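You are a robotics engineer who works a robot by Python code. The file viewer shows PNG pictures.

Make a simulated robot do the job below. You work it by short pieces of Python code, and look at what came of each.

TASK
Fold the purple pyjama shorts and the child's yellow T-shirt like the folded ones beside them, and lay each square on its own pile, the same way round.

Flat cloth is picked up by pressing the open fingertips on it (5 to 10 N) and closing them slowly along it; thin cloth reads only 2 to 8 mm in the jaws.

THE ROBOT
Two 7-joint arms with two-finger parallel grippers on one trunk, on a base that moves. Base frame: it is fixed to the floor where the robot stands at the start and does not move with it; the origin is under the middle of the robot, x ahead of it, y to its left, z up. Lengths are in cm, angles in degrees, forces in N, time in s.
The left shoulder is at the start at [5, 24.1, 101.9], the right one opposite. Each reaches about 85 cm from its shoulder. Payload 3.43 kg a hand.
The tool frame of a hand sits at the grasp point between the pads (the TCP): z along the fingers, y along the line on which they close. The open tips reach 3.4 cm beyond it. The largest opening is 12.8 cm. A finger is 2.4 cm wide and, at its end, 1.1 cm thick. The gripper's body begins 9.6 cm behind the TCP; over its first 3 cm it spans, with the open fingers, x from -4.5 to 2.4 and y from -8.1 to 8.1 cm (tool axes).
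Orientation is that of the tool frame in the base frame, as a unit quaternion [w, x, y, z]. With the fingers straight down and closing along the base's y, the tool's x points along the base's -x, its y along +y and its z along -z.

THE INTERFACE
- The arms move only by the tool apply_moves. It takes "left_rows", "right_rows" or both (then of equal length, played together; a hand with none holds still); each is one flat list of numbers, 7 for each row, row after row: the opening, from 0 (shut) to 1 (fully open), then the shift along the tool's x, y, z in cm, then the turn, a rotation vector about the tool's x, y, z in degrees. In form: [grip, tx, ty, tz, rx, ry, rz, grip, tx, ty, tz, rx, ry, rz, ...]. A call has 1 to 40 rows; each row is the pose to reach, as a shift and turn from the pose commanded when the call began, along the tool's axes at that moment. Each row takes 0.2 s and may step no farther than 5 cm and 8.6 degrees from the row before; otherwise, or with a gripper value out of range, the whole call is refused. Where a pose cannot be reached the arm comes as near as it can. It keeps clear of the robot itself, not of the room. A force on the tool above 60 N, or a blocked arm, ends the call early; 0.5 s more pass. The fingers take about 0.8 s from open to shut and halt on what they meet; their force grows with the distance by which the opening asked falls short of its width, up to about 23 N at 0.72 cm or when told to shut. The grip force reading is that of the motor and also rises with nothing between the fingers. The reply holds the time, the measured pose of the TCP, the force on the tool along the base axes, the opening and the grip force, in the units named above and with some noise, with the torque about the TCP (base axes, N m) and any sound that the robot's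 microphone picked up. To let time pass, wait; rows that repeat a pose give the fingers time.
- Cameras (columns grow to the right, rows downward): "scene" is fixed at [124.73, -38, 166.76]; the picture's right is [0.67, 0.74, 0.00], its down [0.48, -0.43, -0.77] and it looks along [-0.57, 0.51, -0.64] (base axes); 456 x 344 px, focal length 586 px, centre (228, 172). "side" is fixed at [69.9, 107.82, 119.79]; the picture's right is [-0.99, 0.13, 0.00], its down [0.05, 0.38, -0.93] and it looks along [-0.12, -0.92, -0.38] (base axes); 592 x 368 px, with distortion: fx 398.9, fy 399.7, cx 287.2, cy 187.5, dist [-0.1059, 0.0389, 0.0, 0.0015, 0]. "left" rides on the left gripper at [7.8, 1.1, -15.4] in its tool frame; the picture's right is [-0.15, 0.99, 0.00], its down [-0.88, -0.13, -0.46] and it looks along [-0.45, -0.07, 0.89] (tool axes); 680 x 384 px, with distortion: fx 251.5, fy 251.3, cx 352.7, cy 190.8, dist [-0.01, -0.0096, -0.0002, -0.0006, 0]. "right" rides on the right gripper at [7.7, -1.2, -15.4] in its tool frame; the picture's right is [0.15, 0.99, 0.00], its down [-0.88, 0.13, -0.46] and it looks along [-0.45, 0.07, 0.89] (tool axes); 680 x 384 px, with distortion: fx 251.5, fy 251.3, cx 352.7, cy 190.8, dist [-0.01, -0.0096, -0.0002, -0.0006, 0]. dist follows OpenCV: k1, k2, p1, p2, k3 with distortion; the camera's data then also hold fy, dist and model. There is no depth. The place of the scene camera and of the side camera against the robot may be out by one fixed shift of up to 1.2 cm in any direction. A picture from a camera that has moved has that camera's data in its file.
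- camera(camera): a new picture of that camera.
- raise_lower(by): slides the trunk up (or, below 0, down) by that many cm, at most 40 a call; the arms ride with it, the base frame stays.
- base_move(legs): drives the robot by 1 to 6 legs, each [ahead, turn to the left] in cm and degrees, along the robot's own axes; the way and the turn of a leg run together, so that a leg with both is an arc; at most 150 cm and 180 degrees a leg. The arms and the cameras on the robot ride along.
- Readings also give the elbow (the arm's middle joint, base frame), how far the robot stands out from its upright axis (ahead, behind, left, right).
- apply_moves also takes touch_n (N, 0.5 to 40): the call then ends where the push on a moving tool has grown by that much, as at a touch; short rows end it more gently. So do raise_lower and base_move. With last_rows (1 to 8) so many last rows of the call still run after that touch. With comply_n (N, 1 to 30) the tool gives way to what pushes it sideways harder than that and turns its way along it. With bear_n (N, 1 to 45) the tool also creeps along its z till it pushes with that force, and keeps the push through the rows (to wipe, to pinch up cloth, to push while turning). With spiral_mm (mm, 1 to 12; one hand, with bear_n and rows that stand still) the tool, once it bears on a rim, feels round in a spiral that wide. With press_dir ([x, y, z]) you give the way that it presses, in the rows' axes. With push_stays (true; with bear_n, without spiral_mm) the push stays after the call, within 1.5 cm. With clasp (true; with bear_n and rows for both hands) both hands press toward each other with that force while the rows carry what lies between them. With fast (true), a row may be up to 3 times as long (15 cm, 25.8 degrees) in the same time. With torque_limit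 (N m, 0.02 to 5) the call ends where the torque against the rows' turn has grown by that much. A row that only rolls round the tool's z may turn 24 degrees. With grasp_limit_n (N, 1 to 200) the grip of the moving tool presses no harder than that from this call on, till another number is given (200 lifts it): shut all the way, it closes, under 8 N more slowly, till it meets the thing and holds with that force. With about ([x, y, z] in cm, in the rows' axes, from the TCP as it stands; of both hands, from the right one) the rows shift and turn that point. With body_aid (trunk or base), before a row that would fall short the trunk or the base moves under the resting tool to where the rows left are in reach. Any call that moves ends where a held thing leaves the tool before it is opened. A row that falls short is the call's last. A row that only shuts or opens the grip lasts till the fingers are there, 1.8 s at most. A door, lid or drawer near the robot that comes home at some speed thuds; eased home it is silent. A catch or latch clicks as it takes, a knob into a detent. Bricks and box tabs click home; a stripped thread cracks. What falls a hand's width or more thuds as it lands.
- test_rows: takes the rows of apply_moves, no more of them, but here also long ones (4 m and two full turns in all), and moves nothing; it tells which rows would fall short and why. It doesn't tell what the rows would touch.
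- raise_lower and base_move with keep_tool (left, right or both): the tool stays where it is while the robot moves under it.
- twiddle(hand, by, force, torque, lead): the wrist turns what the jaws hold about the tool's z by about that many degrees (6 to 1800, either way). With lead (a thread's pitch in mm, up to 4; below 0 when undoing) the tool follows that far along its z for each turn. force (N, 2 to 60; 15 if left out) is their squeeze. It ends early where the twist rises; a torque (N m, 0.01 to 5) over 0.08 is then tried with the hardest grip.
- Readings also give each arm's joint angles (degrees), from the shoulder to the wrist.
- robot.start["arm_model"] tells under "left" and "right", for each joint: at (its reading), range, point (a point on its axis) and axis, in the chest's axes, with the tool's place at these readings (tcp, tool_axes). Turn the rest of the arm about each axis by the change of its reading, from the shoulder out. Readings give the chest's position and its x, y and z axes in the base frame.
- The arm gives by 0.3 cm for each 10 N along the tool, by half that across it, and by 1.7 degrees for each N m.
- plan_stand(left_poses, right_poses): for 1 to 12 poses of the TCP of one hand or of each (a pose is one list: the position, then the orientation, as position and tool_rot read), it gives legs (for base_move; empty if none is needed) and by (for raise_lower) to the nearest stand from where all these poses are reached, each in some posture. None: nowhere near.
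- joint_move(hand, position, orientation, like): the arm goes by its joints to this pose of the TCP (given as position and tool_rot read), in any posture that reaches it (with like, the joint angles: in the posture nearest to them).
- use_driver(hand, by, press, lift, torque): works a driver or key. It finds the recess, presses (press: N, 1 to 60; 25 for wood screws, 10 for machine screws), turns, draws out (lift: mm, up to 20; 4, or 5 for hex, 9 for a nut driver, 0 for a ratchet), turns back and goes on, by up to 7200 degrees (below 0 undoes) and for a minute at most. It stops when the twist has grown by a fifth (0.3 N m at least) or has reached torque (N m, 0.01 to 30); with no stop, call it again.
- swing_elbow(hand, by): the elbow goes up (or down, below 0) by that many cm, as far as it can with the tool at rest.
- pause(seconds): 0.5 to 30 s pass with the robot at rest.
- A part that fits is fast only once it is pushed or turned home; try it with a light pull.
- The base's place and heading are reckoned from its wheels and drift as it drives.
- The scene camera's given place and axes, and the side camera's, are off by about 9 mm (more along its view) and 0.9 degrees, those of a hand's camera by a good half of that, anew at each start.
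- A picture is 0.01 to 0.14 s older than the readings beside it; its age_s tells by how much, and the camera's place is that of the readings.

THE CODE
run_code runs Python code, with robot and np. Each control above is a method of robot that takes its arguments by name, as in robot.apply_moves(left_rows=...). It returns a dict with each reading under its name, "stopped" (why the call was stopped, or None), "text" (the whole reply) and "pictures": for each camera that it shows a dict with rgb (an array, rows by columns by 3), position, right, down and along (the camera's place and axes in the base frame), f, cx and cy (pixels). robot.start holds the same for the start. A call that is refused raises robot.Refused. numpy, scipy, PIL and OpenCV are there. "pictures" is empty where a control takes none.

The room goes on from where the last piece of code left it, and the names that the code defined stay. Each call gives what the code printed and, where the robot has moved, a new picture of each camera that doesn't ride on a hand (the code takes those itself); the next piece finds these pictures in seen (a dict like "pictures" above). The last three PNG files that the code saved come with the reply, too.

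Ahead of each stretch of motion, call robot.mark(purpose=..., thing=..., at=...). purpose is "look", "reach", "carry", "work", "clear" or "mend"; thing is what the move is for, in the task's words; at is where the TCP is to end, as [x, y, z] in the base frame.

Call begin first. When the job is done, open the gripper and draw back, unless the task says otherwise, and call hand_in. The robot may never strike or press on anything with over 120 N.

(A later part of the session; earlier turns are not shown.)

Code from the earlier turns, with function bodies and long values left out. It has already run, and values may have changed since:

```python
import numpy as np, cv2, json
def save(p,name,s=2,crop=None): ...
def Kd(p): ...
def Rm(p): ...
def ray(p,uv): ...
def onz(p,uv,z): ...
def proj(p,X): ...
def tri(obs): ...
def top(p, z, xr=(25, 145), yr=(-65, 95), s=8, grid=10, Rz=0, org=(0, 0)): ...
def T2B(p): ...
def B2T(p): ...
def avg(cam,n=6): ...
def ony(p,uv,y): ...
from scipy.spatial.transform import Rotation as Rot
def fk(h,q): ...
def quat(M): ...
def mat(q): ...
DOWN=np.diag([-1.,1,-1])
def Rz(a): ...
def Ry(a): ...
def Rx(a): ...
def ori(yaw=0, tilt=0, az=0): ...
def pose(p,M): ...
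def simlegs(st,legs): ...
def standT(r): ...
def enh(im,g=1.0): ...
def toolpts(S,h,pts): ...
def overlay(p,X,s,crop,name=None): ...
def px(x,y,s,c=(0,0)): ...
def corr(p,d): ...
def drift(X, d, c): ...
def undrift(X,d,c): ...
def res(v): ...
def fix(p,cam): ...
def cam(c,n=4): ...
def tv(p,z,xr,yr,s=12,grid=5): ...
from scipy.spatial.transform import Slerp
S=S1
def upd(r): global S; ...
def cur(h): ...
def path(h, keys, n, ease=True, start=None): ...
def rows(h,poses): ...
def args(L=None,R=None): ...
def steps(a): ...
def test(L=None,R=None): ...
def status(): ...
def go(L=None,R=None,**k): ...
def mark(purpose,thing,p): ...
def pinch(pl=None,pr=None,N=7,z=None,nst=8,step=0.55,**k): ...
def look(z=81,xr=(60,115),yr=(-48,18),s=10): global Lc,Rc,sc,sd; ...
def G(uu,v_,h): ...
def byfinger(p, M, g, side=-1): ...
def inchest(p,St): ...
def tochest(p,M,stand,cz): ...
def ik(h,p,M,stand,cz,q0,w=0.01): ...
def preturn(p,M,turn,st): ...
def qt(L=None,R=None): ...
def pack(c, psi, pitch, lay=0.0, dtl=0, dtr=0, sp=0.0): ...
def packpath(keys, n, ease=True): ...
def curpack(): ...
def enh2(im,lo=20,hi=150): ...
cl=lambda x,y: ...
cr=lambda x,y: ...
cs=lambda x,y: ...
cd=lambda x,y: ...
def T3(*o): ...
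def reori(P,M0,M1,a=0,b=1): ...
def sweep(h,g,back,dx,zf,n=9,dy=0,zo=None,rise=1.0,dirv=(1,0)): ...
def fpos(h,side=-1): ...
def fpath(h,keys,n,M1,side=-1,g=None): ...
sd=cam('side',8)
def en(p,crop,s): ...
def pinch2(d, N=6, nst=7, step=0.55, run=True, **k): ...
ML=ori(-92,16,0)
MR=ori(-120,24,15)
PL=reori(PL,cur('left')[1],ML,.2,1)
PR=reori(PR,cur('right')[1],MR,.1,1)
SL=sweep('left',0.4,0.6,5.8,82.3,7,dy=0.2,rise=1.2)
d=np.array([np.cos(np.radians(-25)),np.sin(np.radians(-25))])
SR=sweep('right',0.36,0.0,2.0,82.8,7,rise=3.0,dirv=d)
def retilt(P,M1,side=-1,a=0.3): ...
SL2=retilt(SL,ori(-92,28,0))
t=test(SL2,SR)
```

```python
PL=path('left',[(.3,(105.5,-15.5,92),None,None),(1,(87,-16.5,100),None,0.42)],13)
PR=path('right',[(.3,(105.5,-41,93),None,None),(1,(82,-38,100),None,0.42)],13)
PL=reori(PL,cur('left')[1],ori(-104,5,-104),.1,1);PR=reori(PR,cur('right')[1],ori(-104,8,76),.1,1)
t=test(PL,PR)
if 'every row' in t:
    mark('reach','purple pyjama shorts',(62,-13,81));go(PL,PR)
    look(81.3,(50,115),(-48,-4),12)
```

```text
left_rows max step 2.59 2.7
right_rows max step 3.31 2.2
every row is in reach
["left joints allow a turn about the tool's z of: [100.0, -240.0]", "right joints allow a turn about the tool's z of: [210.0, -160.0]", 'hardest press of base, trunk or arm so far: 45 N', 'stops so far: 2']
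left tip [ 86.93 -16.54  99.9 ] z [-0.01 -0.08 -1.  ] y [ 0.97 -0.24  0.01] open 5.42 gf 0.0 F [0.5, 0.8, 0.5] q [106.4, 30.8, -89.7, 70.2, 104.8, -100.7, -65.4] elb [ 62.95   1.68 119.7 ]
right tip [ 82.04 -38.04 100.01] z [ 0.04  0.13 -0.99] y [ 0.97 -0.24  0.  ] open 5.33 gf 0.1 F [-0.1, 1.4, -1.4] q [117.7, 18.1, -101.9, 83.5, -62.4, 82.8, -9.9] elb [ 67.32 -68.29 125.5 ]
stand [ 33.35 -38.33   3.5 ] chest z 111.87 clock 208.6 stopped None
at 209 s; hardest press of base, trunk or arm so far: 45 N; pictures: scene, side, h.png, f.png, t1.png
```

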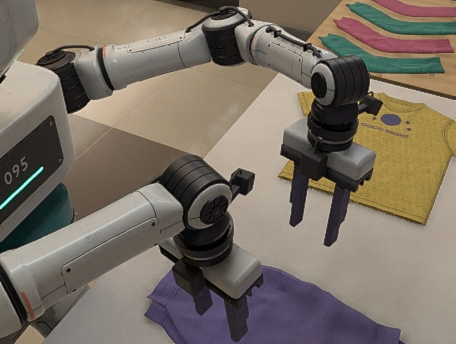

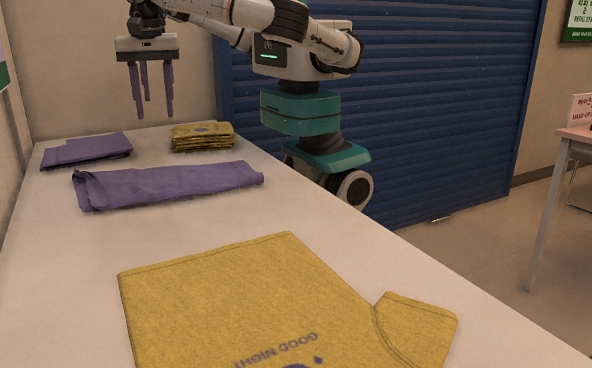

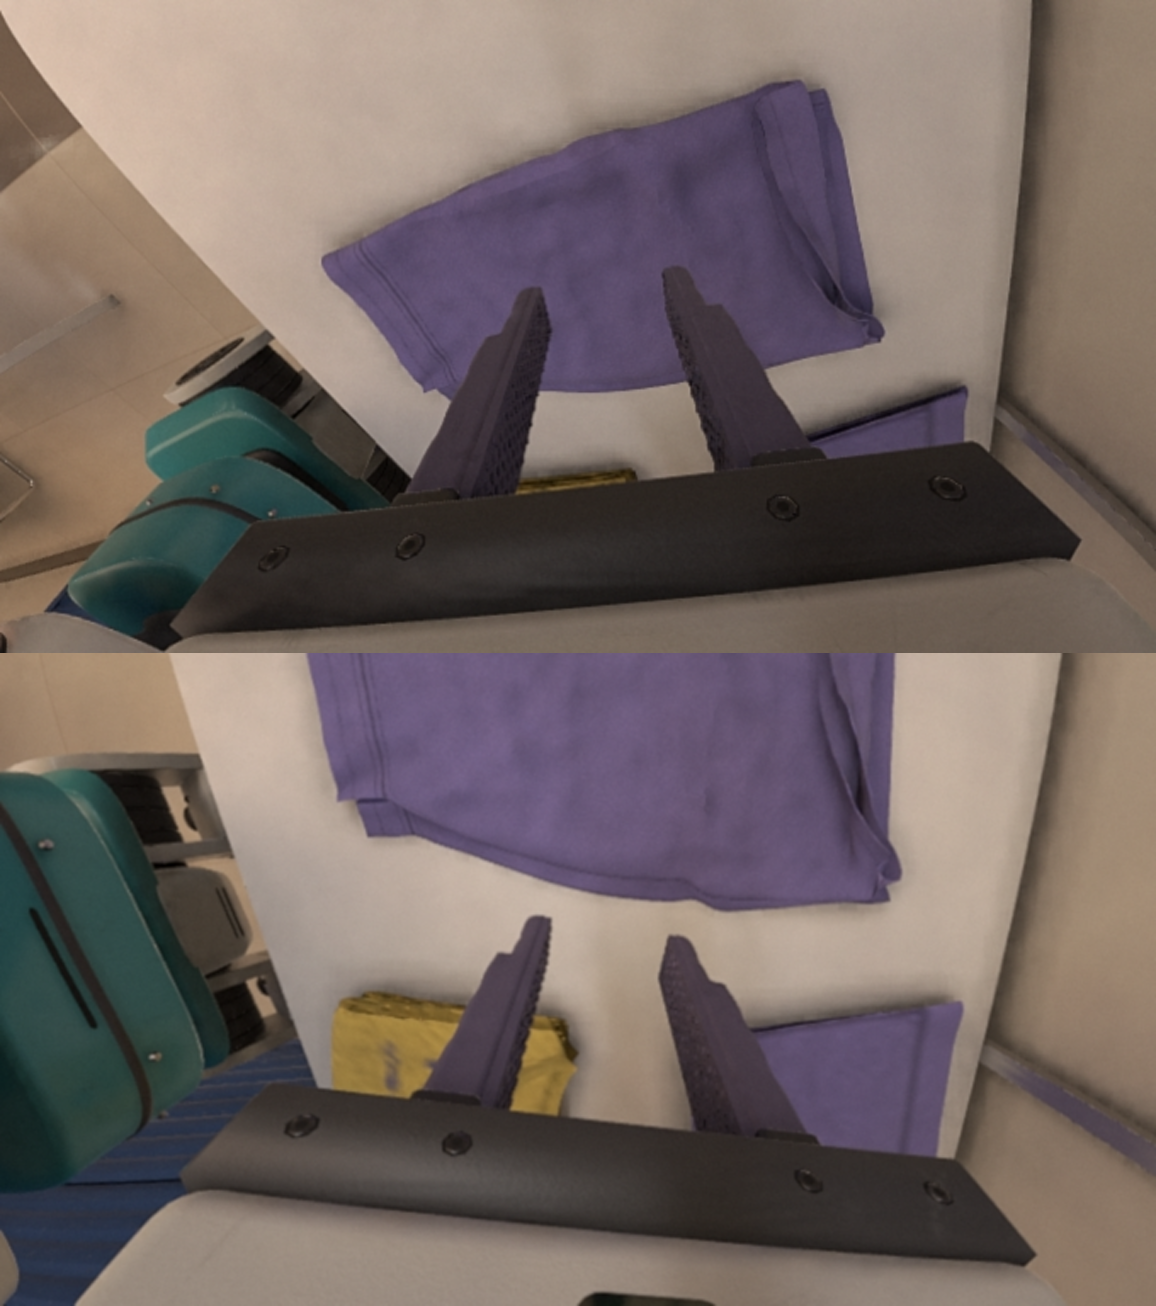

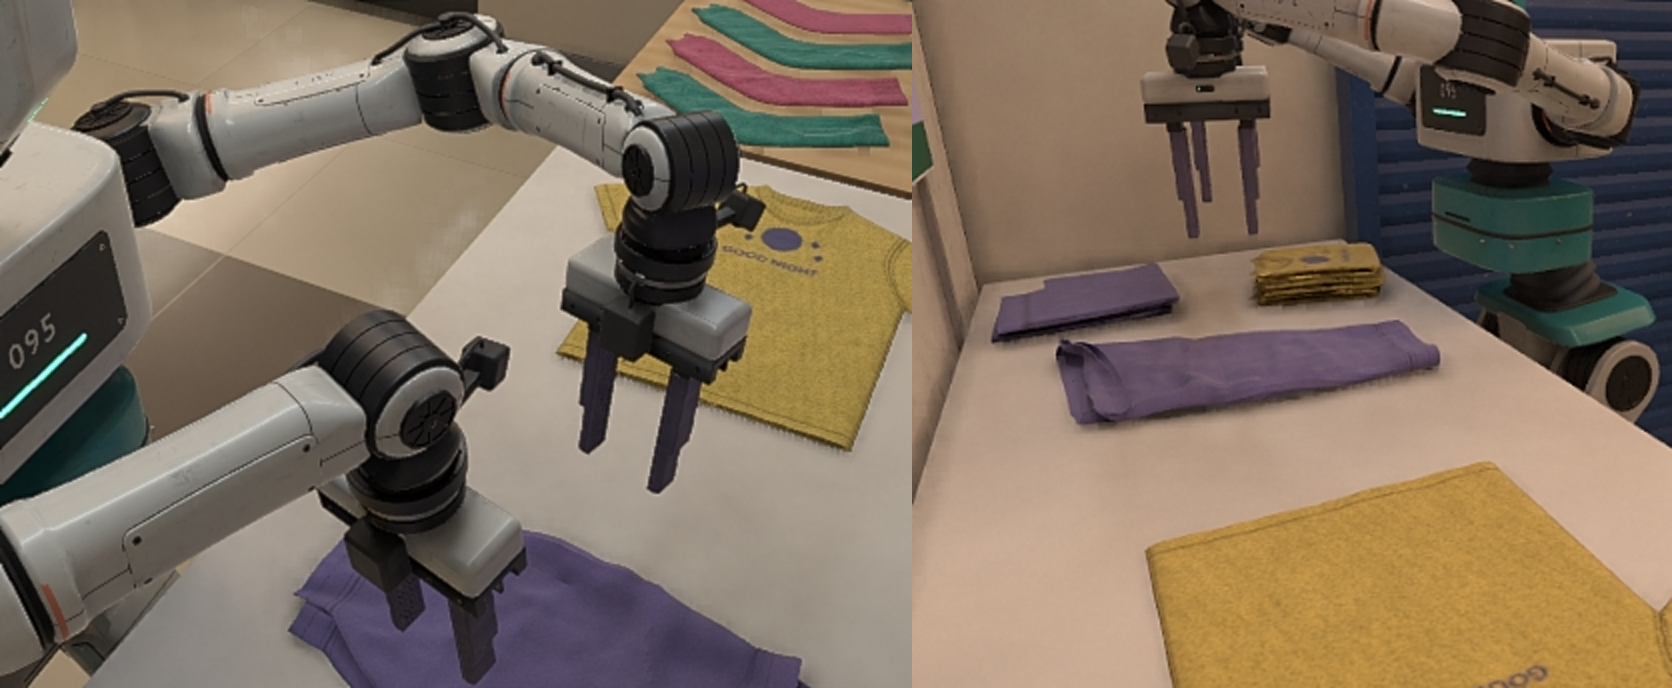

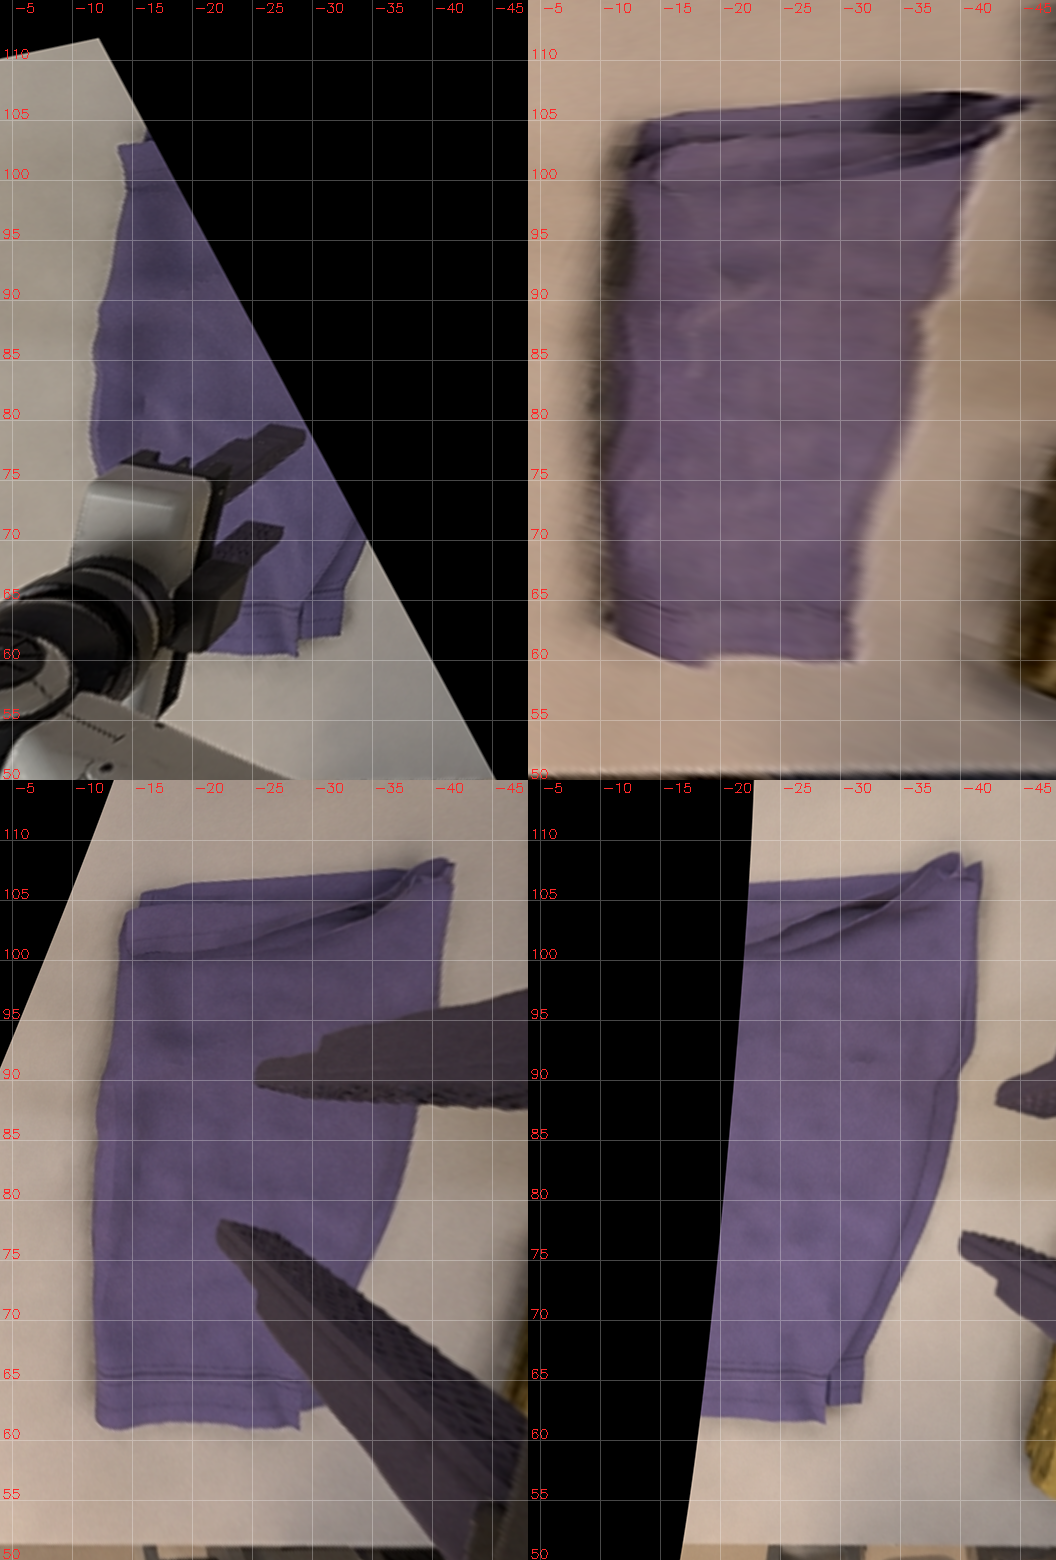

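```python
g=0.42
M0=ori(-90,16,0);M1=ori(-90,34,0)
P1=path('left',[(.55,byfinger((95.5,-15.3,87),M0,g),M0,g),(1,byfinger((98.0,-15.1,81.55),M0,g),M0,g)],9)
sl=Slerp([0,1],Rot.from_matrix([M0,M1]));P2=[]
n=12
for i in range(n):
    u_=(i+1)/n;Mi=sl(u_).as_matrix();th=np.radians(16+18*u_)
    z=81.15+1.1*np.sin(th)+ (2.2*max(0,u_-.83)/.17)
    P2.append((byfinger((98+12.5*u_,-15.1,z),Mi,g),Mi,g))
t=test(P1+P2,None)
if 'every row' in t:
    mark('mend','purple pyjama shorts',P2[-1][0]);go(P1+P2,None)
    look(81.3,(50,115),(-48,-4),12)
    save(sd,'f.png',8,(50,140,190,220))
```

```text
left_rows max step 3.78 5.2
every row is in reach
["left joints allow a turn about the tool's z of: [100.0, -240.0]", 'hardest press of base, trunk or arm so far: 45 N', 'stops so far: 2']
left tip [112.73 -15.33  85.4 ] z [ 0.56 -0.   -0.83] y [0.83 0.   0.56] open 5.42 gf 0.0 F [-0.3, -2.0, 1.6] q [86.3, 6.3, -91.4, 21.9, 82.0, -53.0, -74.7] elb [ 68.15 -10.8  109.9 ]
right tip [ 82.07 -38.07 100.01] z [ 0.04  0.13 -0.99] y [ 0.97 -0.24  0.  ] open 5.33 gf 0.0 F [-0.5, 2.0, -1.6] q [117.7, 18.1, -101.9, 83.5, -62.4, 82.7, -9.9] elb [ 67.32 -68.29 125.5 ]
stand [ 33.35 -38.33   3.5 ] chest z 111.93 clock 213.5 stopped None
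at 213 s; hardest press of base, trunk or arm so far: 45 N; pictures: scene, side, h.png, t1.png, f.png
```

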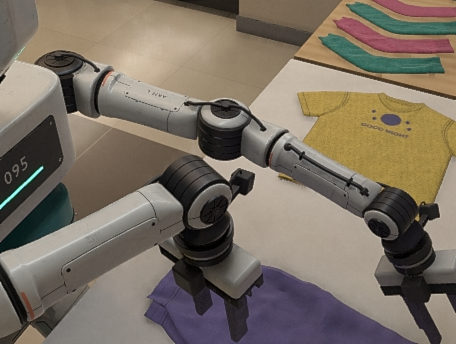

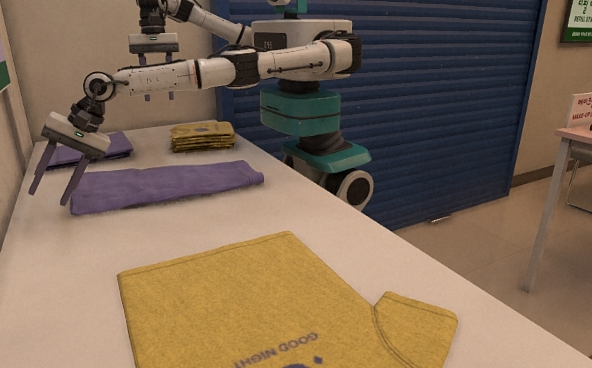

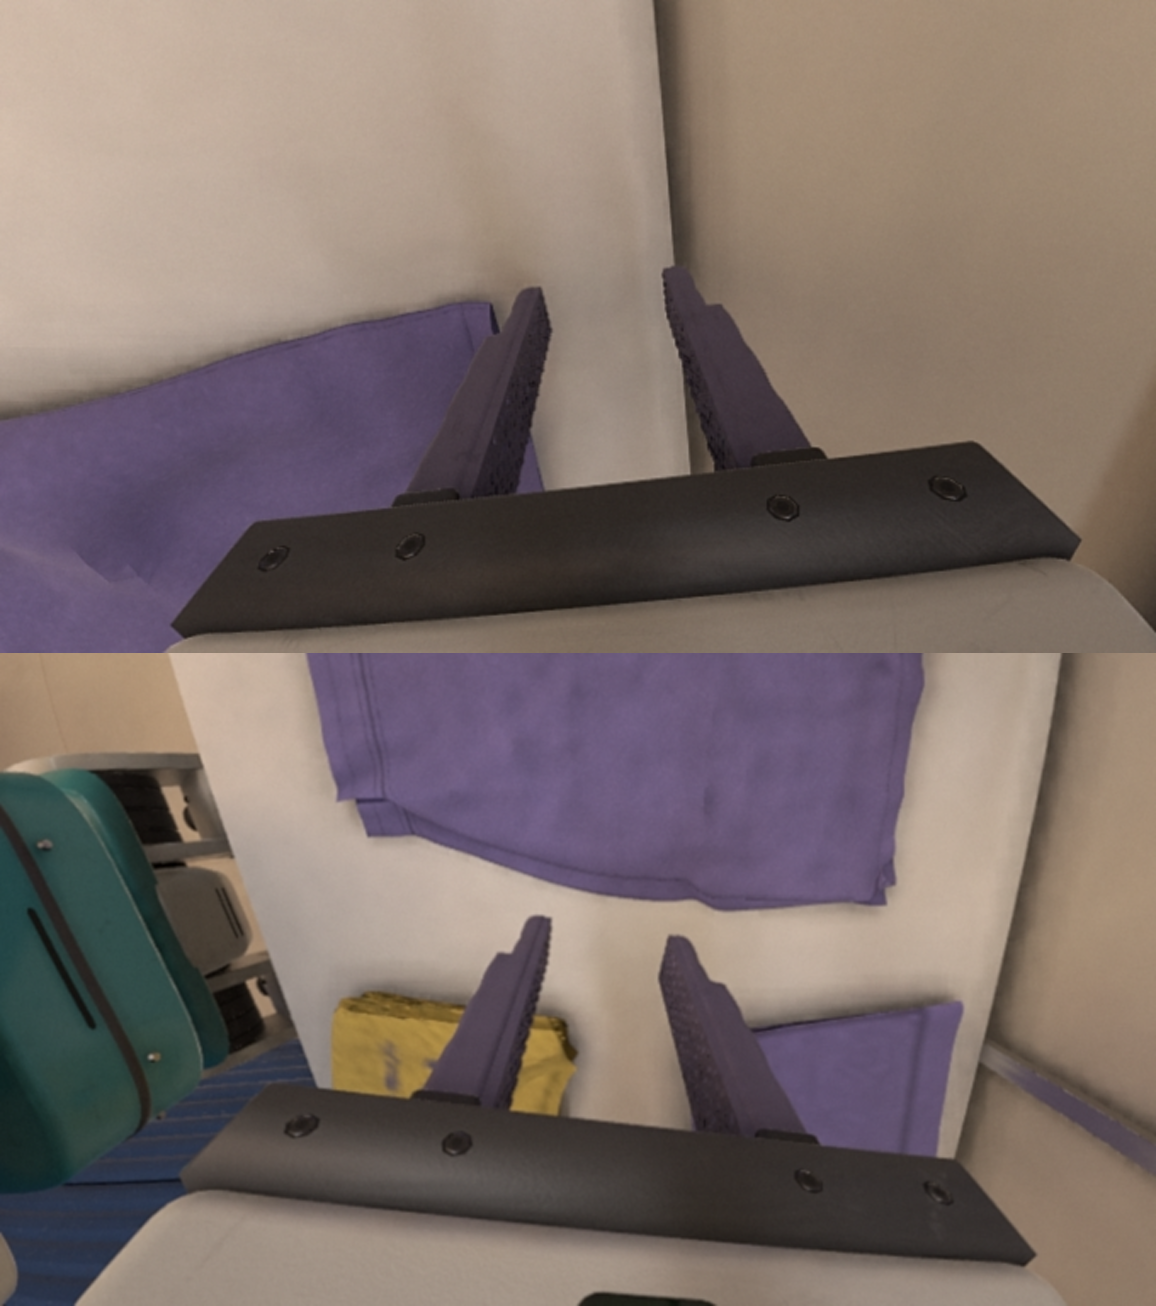

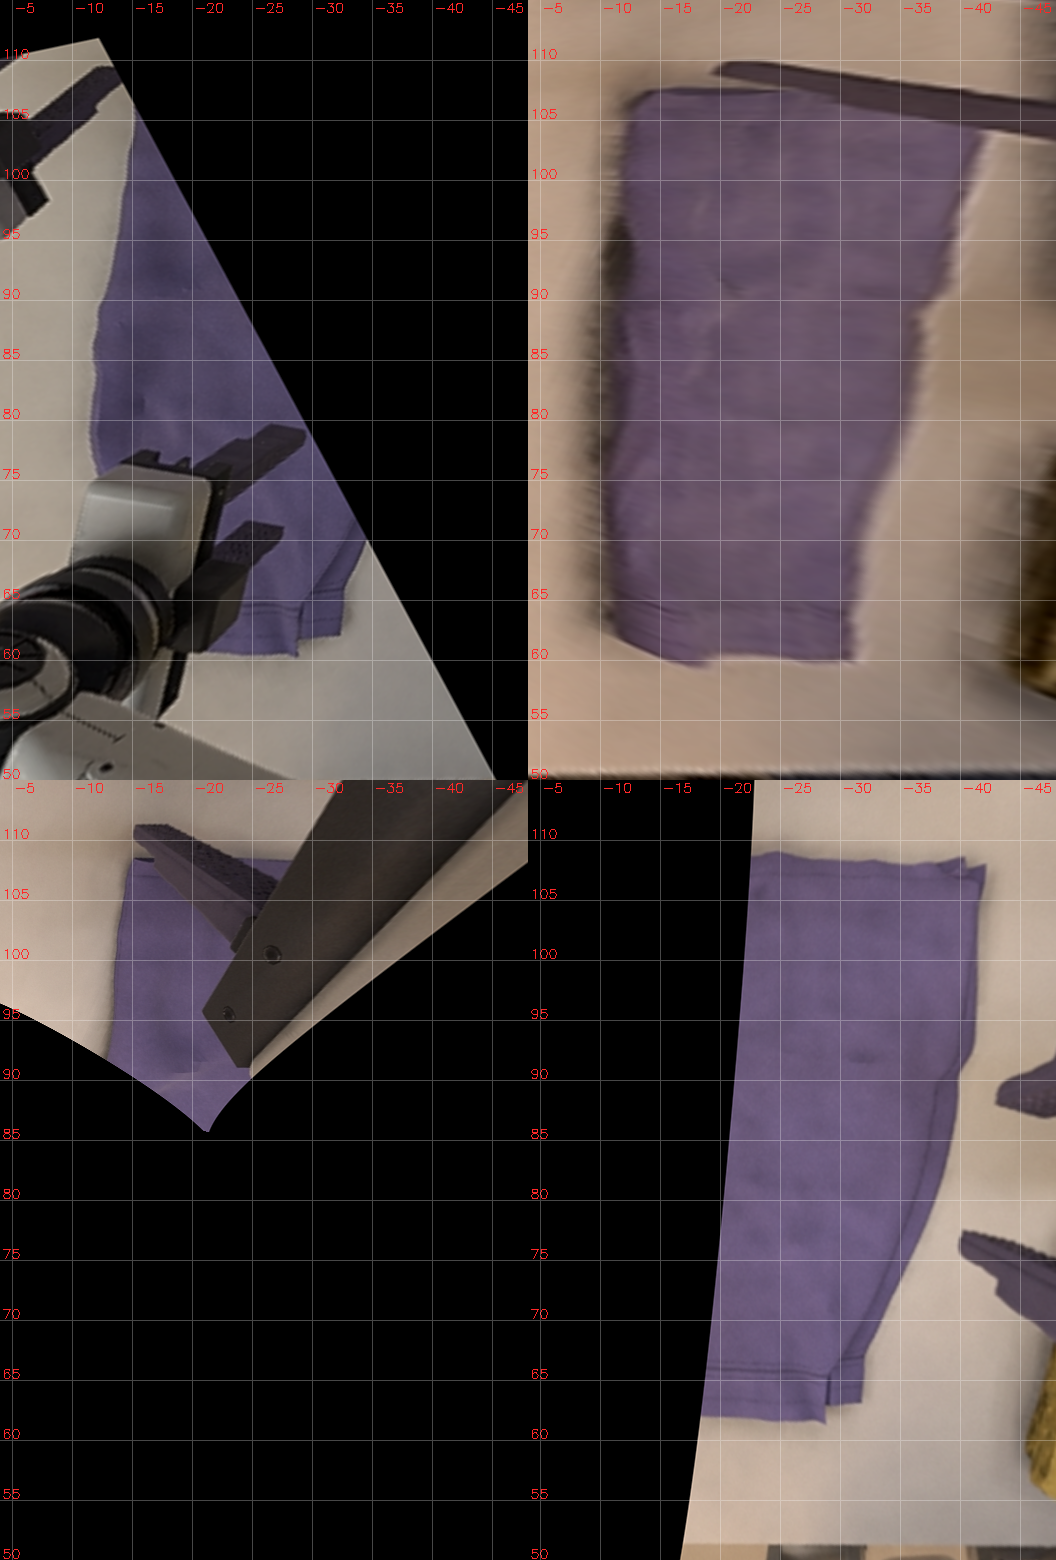

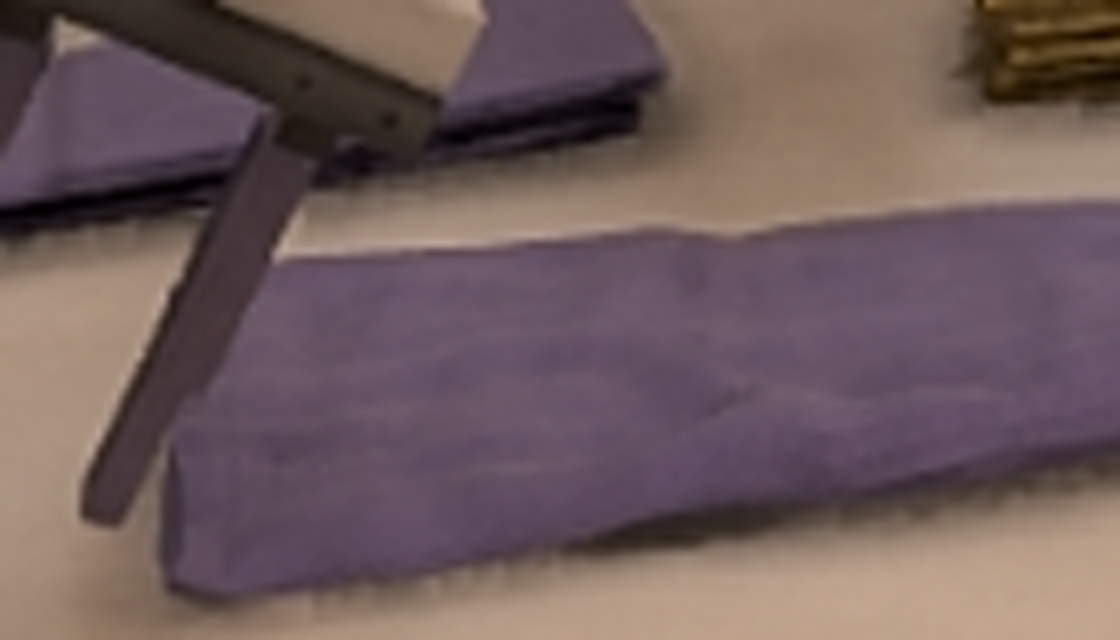

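```python
st=standT(S);s2=simlegs(st,[[-18,15]]);print(s2)
def rel2now(p,s_now,s_new):
    # where must a point be now so that it rides to p
    v=Rz(-s_new[2])@(np.array(p,float)-[s_new[0],s_new[1],0]);return Rz(s_now[2])@v+[s_now[0],s_now[1],0]
def fanori(tilt,lean,yaw=-90):
    # closing along X, pitched forward by tilt, leaning sideways by lean (+: fingers point to +Y)
    return Rz(yaw+90)@Ry(-tilt)@Rx(lean)@Rz(-90)@DOWN
print(fanori(5,6)[:,2],fanori(5,6)[:,1])
pl=rel2now((62,-9,94),st,s2);print(pl, rel2now((61,-29,96),st,s2))
dM=Rz(st[2]-s2[2])
PL=path('left',[(.3,(108,-15,92),None,None),(1,pl,None,0.42)],12)
PL=reori(PL,cur('left')[1],dM@fanori(5,-6),.1,1)
PR=path('right',[(1,rel2now((61,-29,96),st,s2),dM@fanori(5,6),0.42)],12)
t=test(PL,PR)
for h,p_,l in(('left',(62.5,-12.9,80.3),-6),('right',(62.5,-27.8,80.3),6)):
    q0=np.array(S[h+'_joint angles'])
    print(h,ik(h,p_,fanori(5,l),s2,112,q0),ik(h,(47,p_[1],105),fanori(18,l),s2,112,q0),ik(h,(80,p_[1],83),fanori(25,l),s2,112,q0))
```

```text
[ 15.73 -41.75  18.5 ]
[ 0.09  0.1  -0.99] [1.   0.   0.09]
[ 86.52 -18.67  94.  ] [ 80.38 -37.73  96.  ]
left_rows max step 3.01 3.1
right_rows max step 0.46 0.5
every row is in reach
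left (array([ 89.,  30., -98.,  82.,  93., -74., -57.]), np.float64(0.03), array([ 35.,   5., 111.])) (array([115.,  57., -80., 122., 109., -92., -40.]), np.float64(0.04), array([ 21.,  12., 120.])) (array([ 86.,  14., -91.,  50.,  86., -60., -72.]), np.float64(0.02), array([ 40.,  -2., 110.]))
right (array([ 102.,   13., -115.,   89.,  -83.,   63.,    2.]), np.float64(0.01), array([ 58., -59., 117.])) (array([138.,   8., -95., 108., -63.,  81.,  24.]), np.float64(0.02), array([ 49., -59., 135.])) (array([ 101.,   10., -119.,   69.,  -94.,   57.,   -9.]), np.float64(0.01), array([ 58., -57., 117.]))
at 213 s; hardest press of base, trunk or arm so far: 45 N; pictures: scene, side
```

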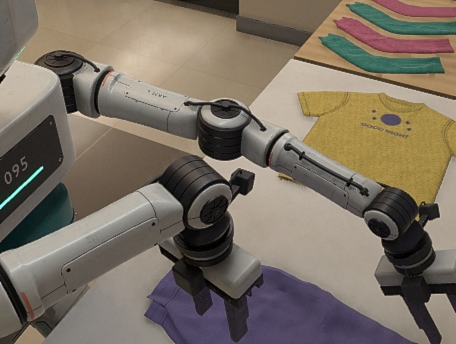

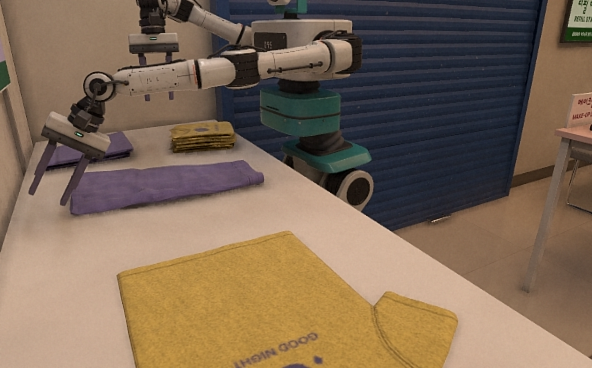

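```python
mark('reach','purple pyjama shorts',(62.5,-12.9,81));go(PL,PR)
r=upd(robot.base_move(legs=[[-18,15]]));status()
look(81.2,(46,80),(-38,-4),20)
```

```text
["left joints allow a turn about the tool's z of: [110.0, -250.0]", "right joints allow a turn about the tool's z of: [200.0, -170.0]", 'hardest press of base, trunk or arm so far: 45 N', 'stops so far: 2']
left tip [ 86.45 -18.55  94.04] z [ 0.06 -0.12 -0.99] y [ 0.96 -0.26  0.09] open 5.42 gf 0.0 F [0.0, -0.7, -0.8] q [101.5, 35.8, -91.6, 82.8, 101.3, -88.9, -61.0] elb [ 62.08   4.01 117.1 ]
right tip [ 80.36 -37.71  96.  ] z [ 0.1   0.08 -0.99] y [ 0.96 -0.25  0.08] open 5.33 gf 0.0 F [0.9, 0.6, -1.8] q [118.5, 17.2, -106.3, 92.8, -67.5, 76.3, -1.4] elb [ 67.27 -67.85 125.8 ]
stand [ 33.35 -38.33   3.5 ] chest z 111.92 clock 216.3 stopped None
left tip [61.42 -8.77 93.95] z [ 0.09 -0.1  -0.99] y [1.   0.01 0.09] open 5.42 gf 0.0 F [0.0, -0.3, -1.0] q [101.4, 35.6, -91.6, 82.6, 101.3, -88.9, -61.1] elb [ 31.96   6.51 117.1 ]
right tip [ 60.56 -28.83  96.01] z [ 0.08  0.11 -0.99] y [1.   0.01 0.08] open 5.33 gf 0.1 F [-0.3, 1.8, -1.0] q [118.5, 17.4, -106.3, 93.2, -67.8, 76.0, -1.2] elb [ 55.83 -61.52 125.8 ]
stand [ 15.72 -41.44  18.7 ] chest z 111.92 clock 218.2 stopped None
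at 218 s; hardest press of base, trunk or arm so far: 45 N; pictures: scene, side, h.png, f.png, t1.png
```

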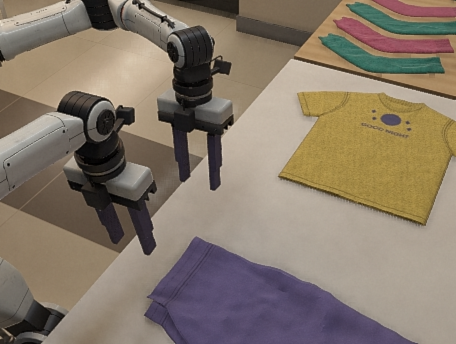

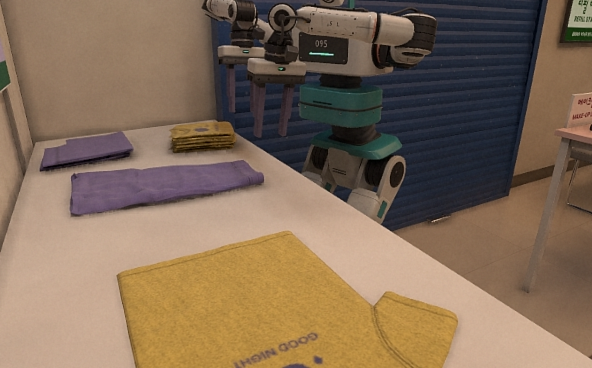

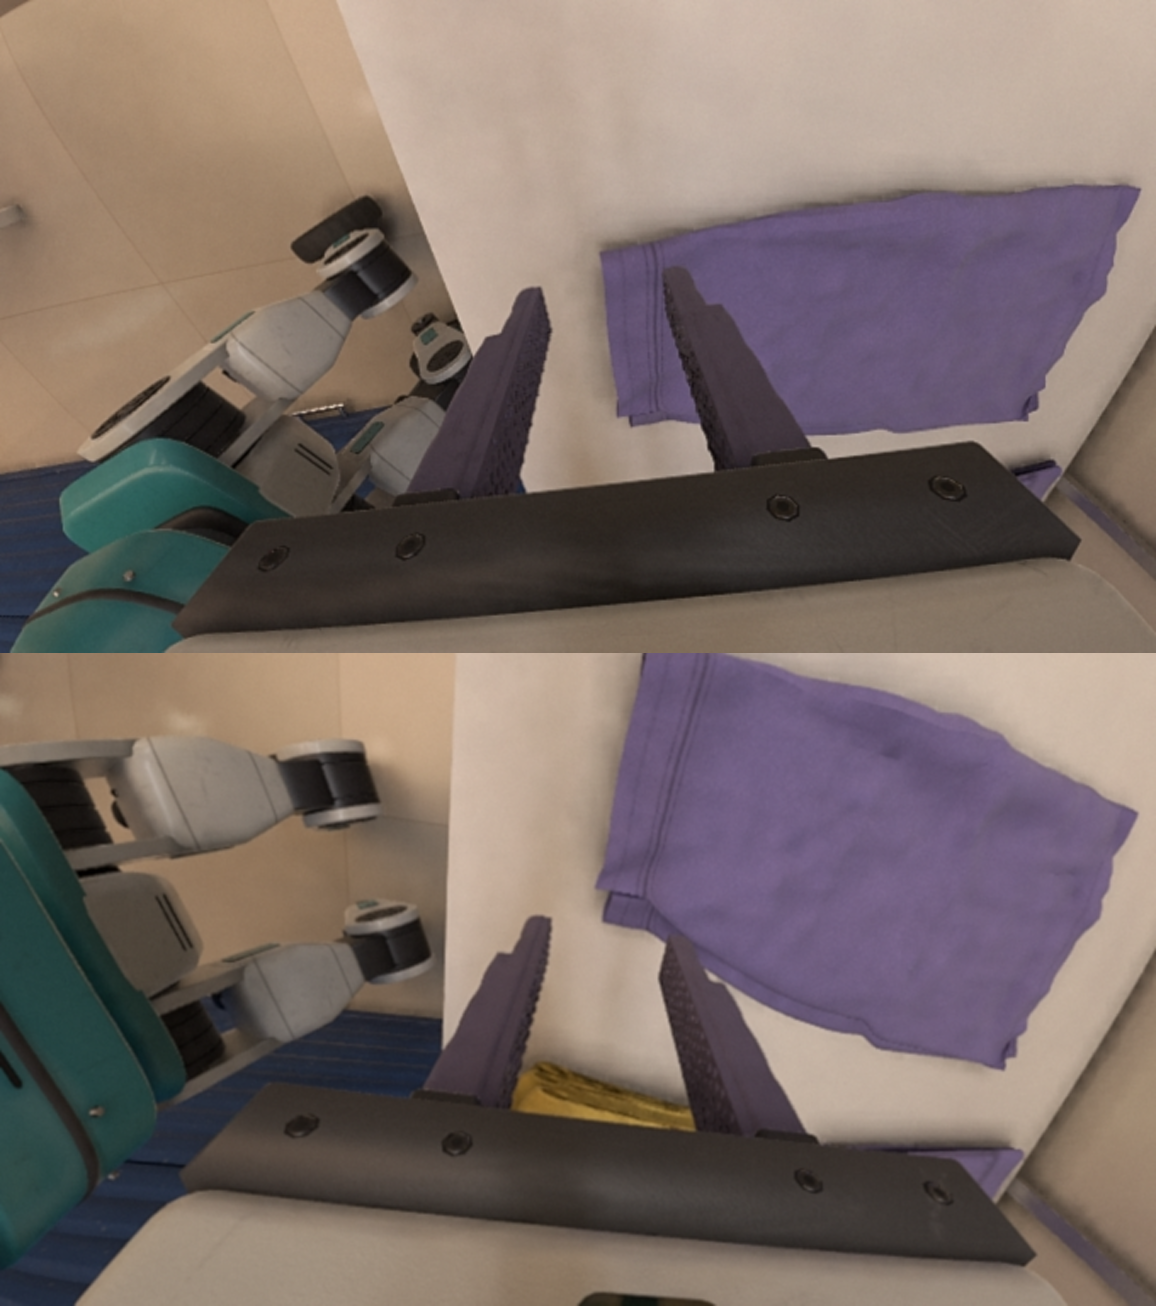

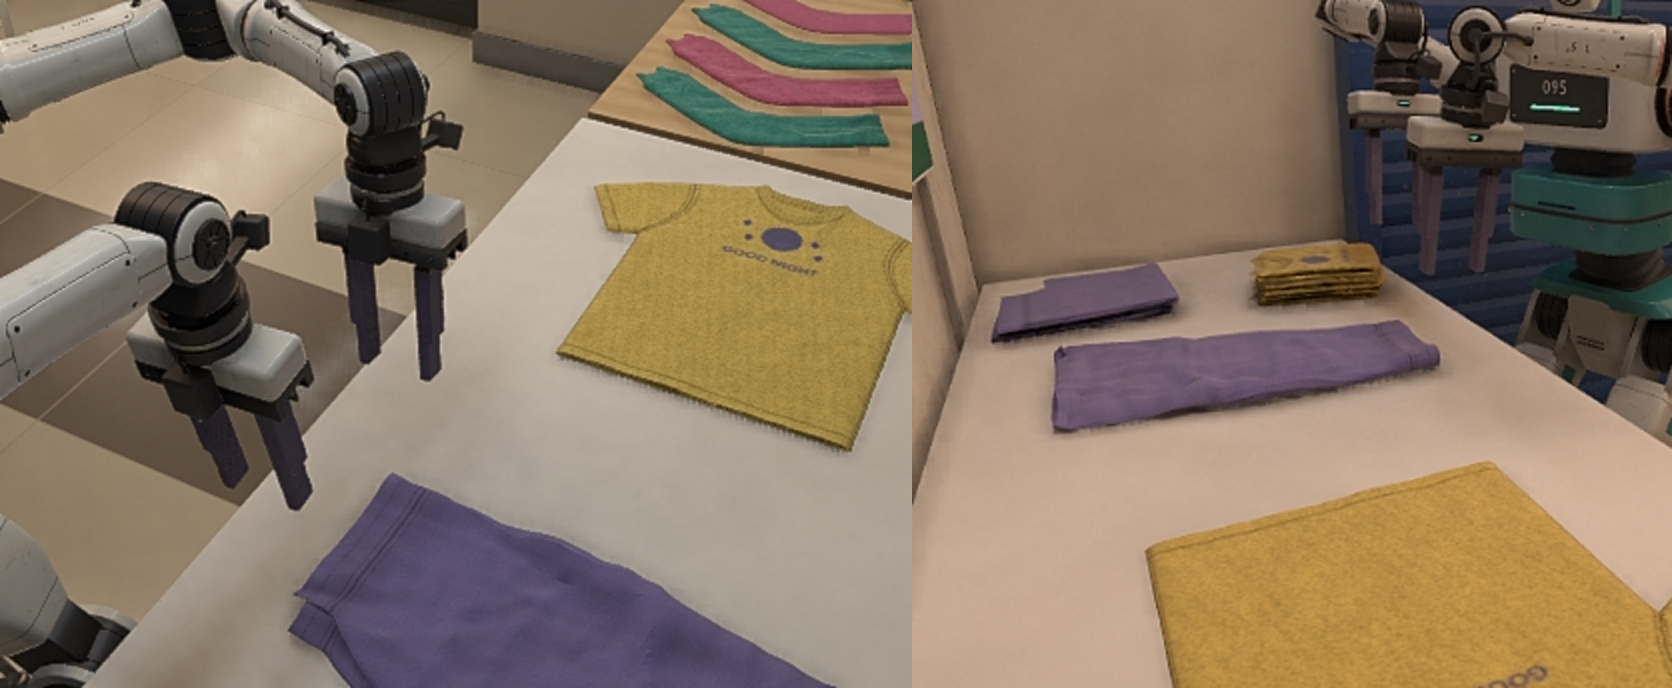

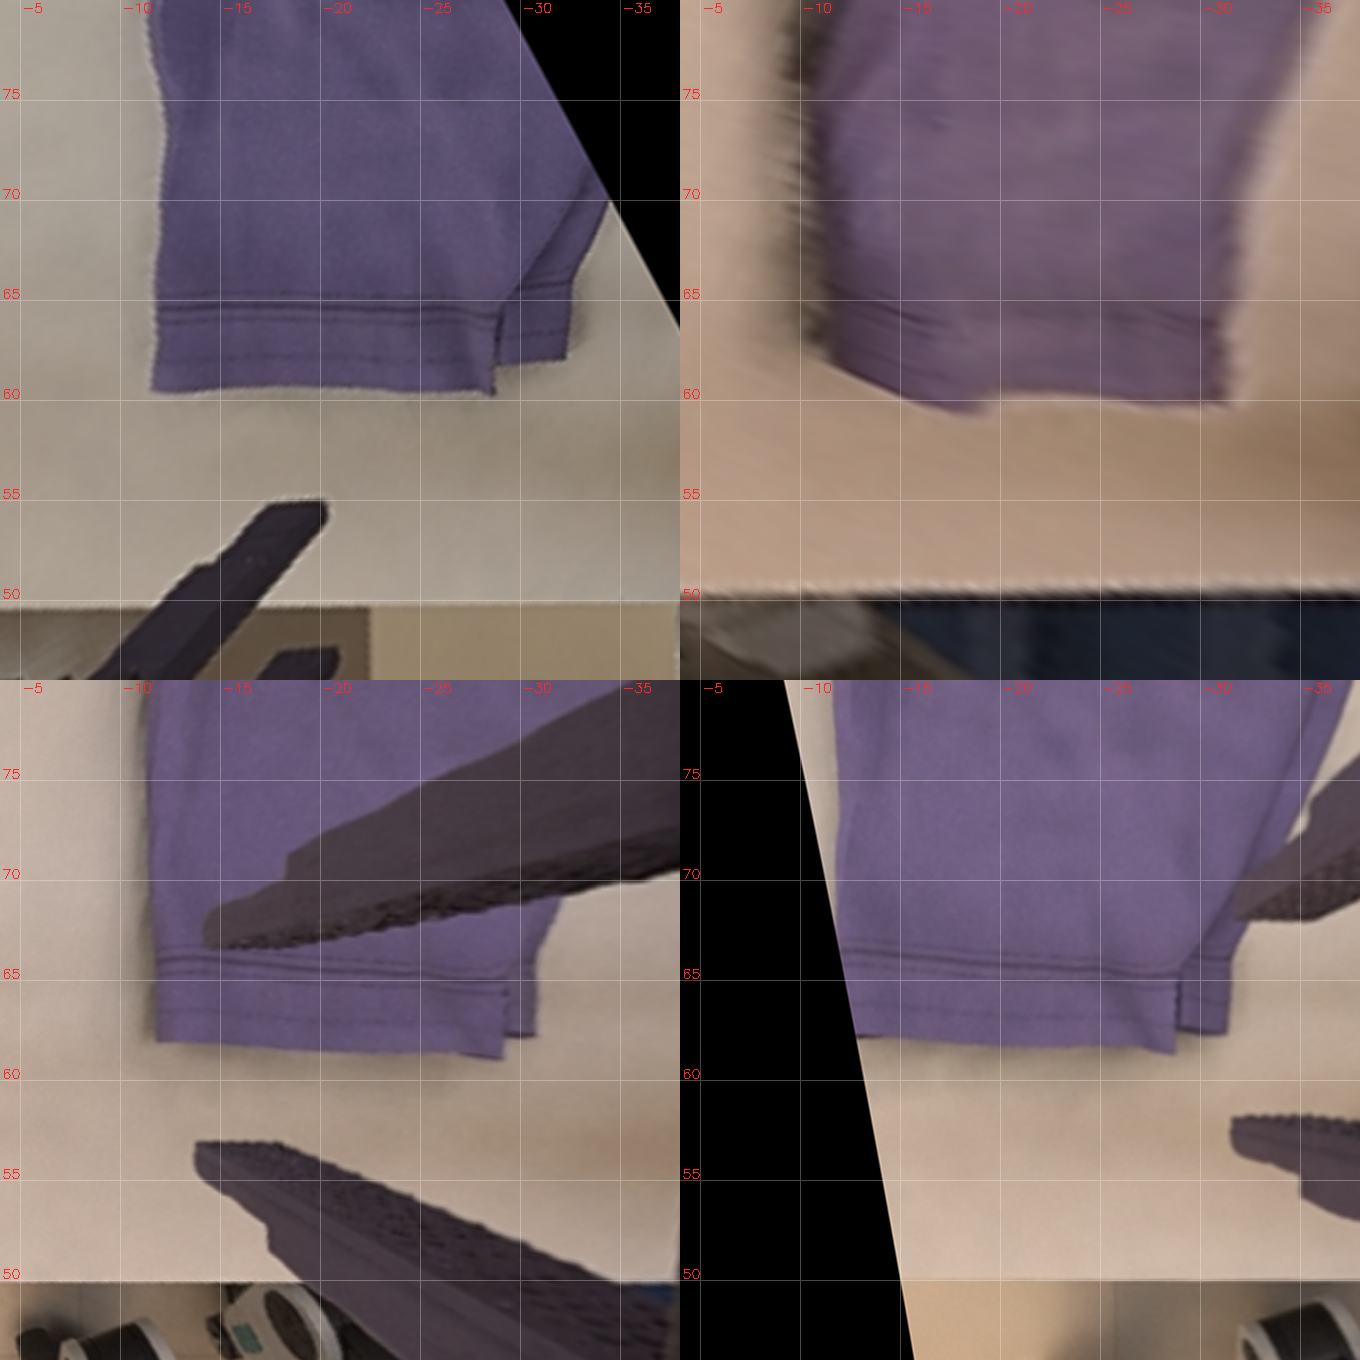

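```python
g=0.42
PL=path('left',[(1,(62.95,-13.3,83.7),fanori(5,-6),g)],8)
PR=path('right',[(1,(62.8,-28.2,83.7),fanori(5,6),g)],8)
dl=[(np.array([63.2,-13.6,80.2]),fanori(5,-6),g),(np.array([64.5,-13.6,80.2]),fanori(11,-6),g),(np.array([65.4,-13.6,80.2]),fanori(17,-6),g)]
dr=[(np.array([63.1,-27.9,80.2]),fanori(5,6),g),(np.array([64.5,-27.9,80.2]),fanori(11,6),g),(np.array([65.3,-27.9,80.2]),fanori(17,6),g)]
t=test(PL+dl,PR+dr)
if 'every row' in t:
    mark('reach','purple pyjama shorts',(63.2,-13.6,80.6));go(PL,PR)
    look(81.5,(46,80),(-38,-4),20)
```

```text
left_rows max step 3.52 6.0
right_rows max step 3.53 6.0
every row is in reach
["left joints allow a turn about the tool's z of: [110.0, -230.0]", "right joints allow a turn about the tool's z of: [190.0, -170.0]", 'hardest press of base, trunk or arm so far: 45 N', 'stops so far: 2']
left tip [ 62.84 -13.34  83.66] z [ 0.08 -0.1  -0.99] y [ 1.   -0.    0.08] open 5.42 gf 0.2 F [0.0, -0.4, -0.6] q [91.4, 29.8, -95.3, 82.8, 93.9, -78.3, -56.5] elb [ 34.67   4.58 112.6 ]
right tip [ 62.71 -28.24  83.68] z [ 0.08  0.11 -0.99] y [1.   0.   0.08] open 5.33 gf 0.1 F [-0.9, 0.1, -0.2] q [106.0, 15.1, -113.8, 91.2, -79.2, 64.7, 0.4] elb [ 58.02 -59.54 119.7 ]
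stand [ 15.67 -41.45  18.7 ] chest z 112.06 clock 220.2 stopped None
at 220 s; hardest press of base, trunk or arm so far: 45 N; pictures: scene, side, h.png, f.png, t1.png
```

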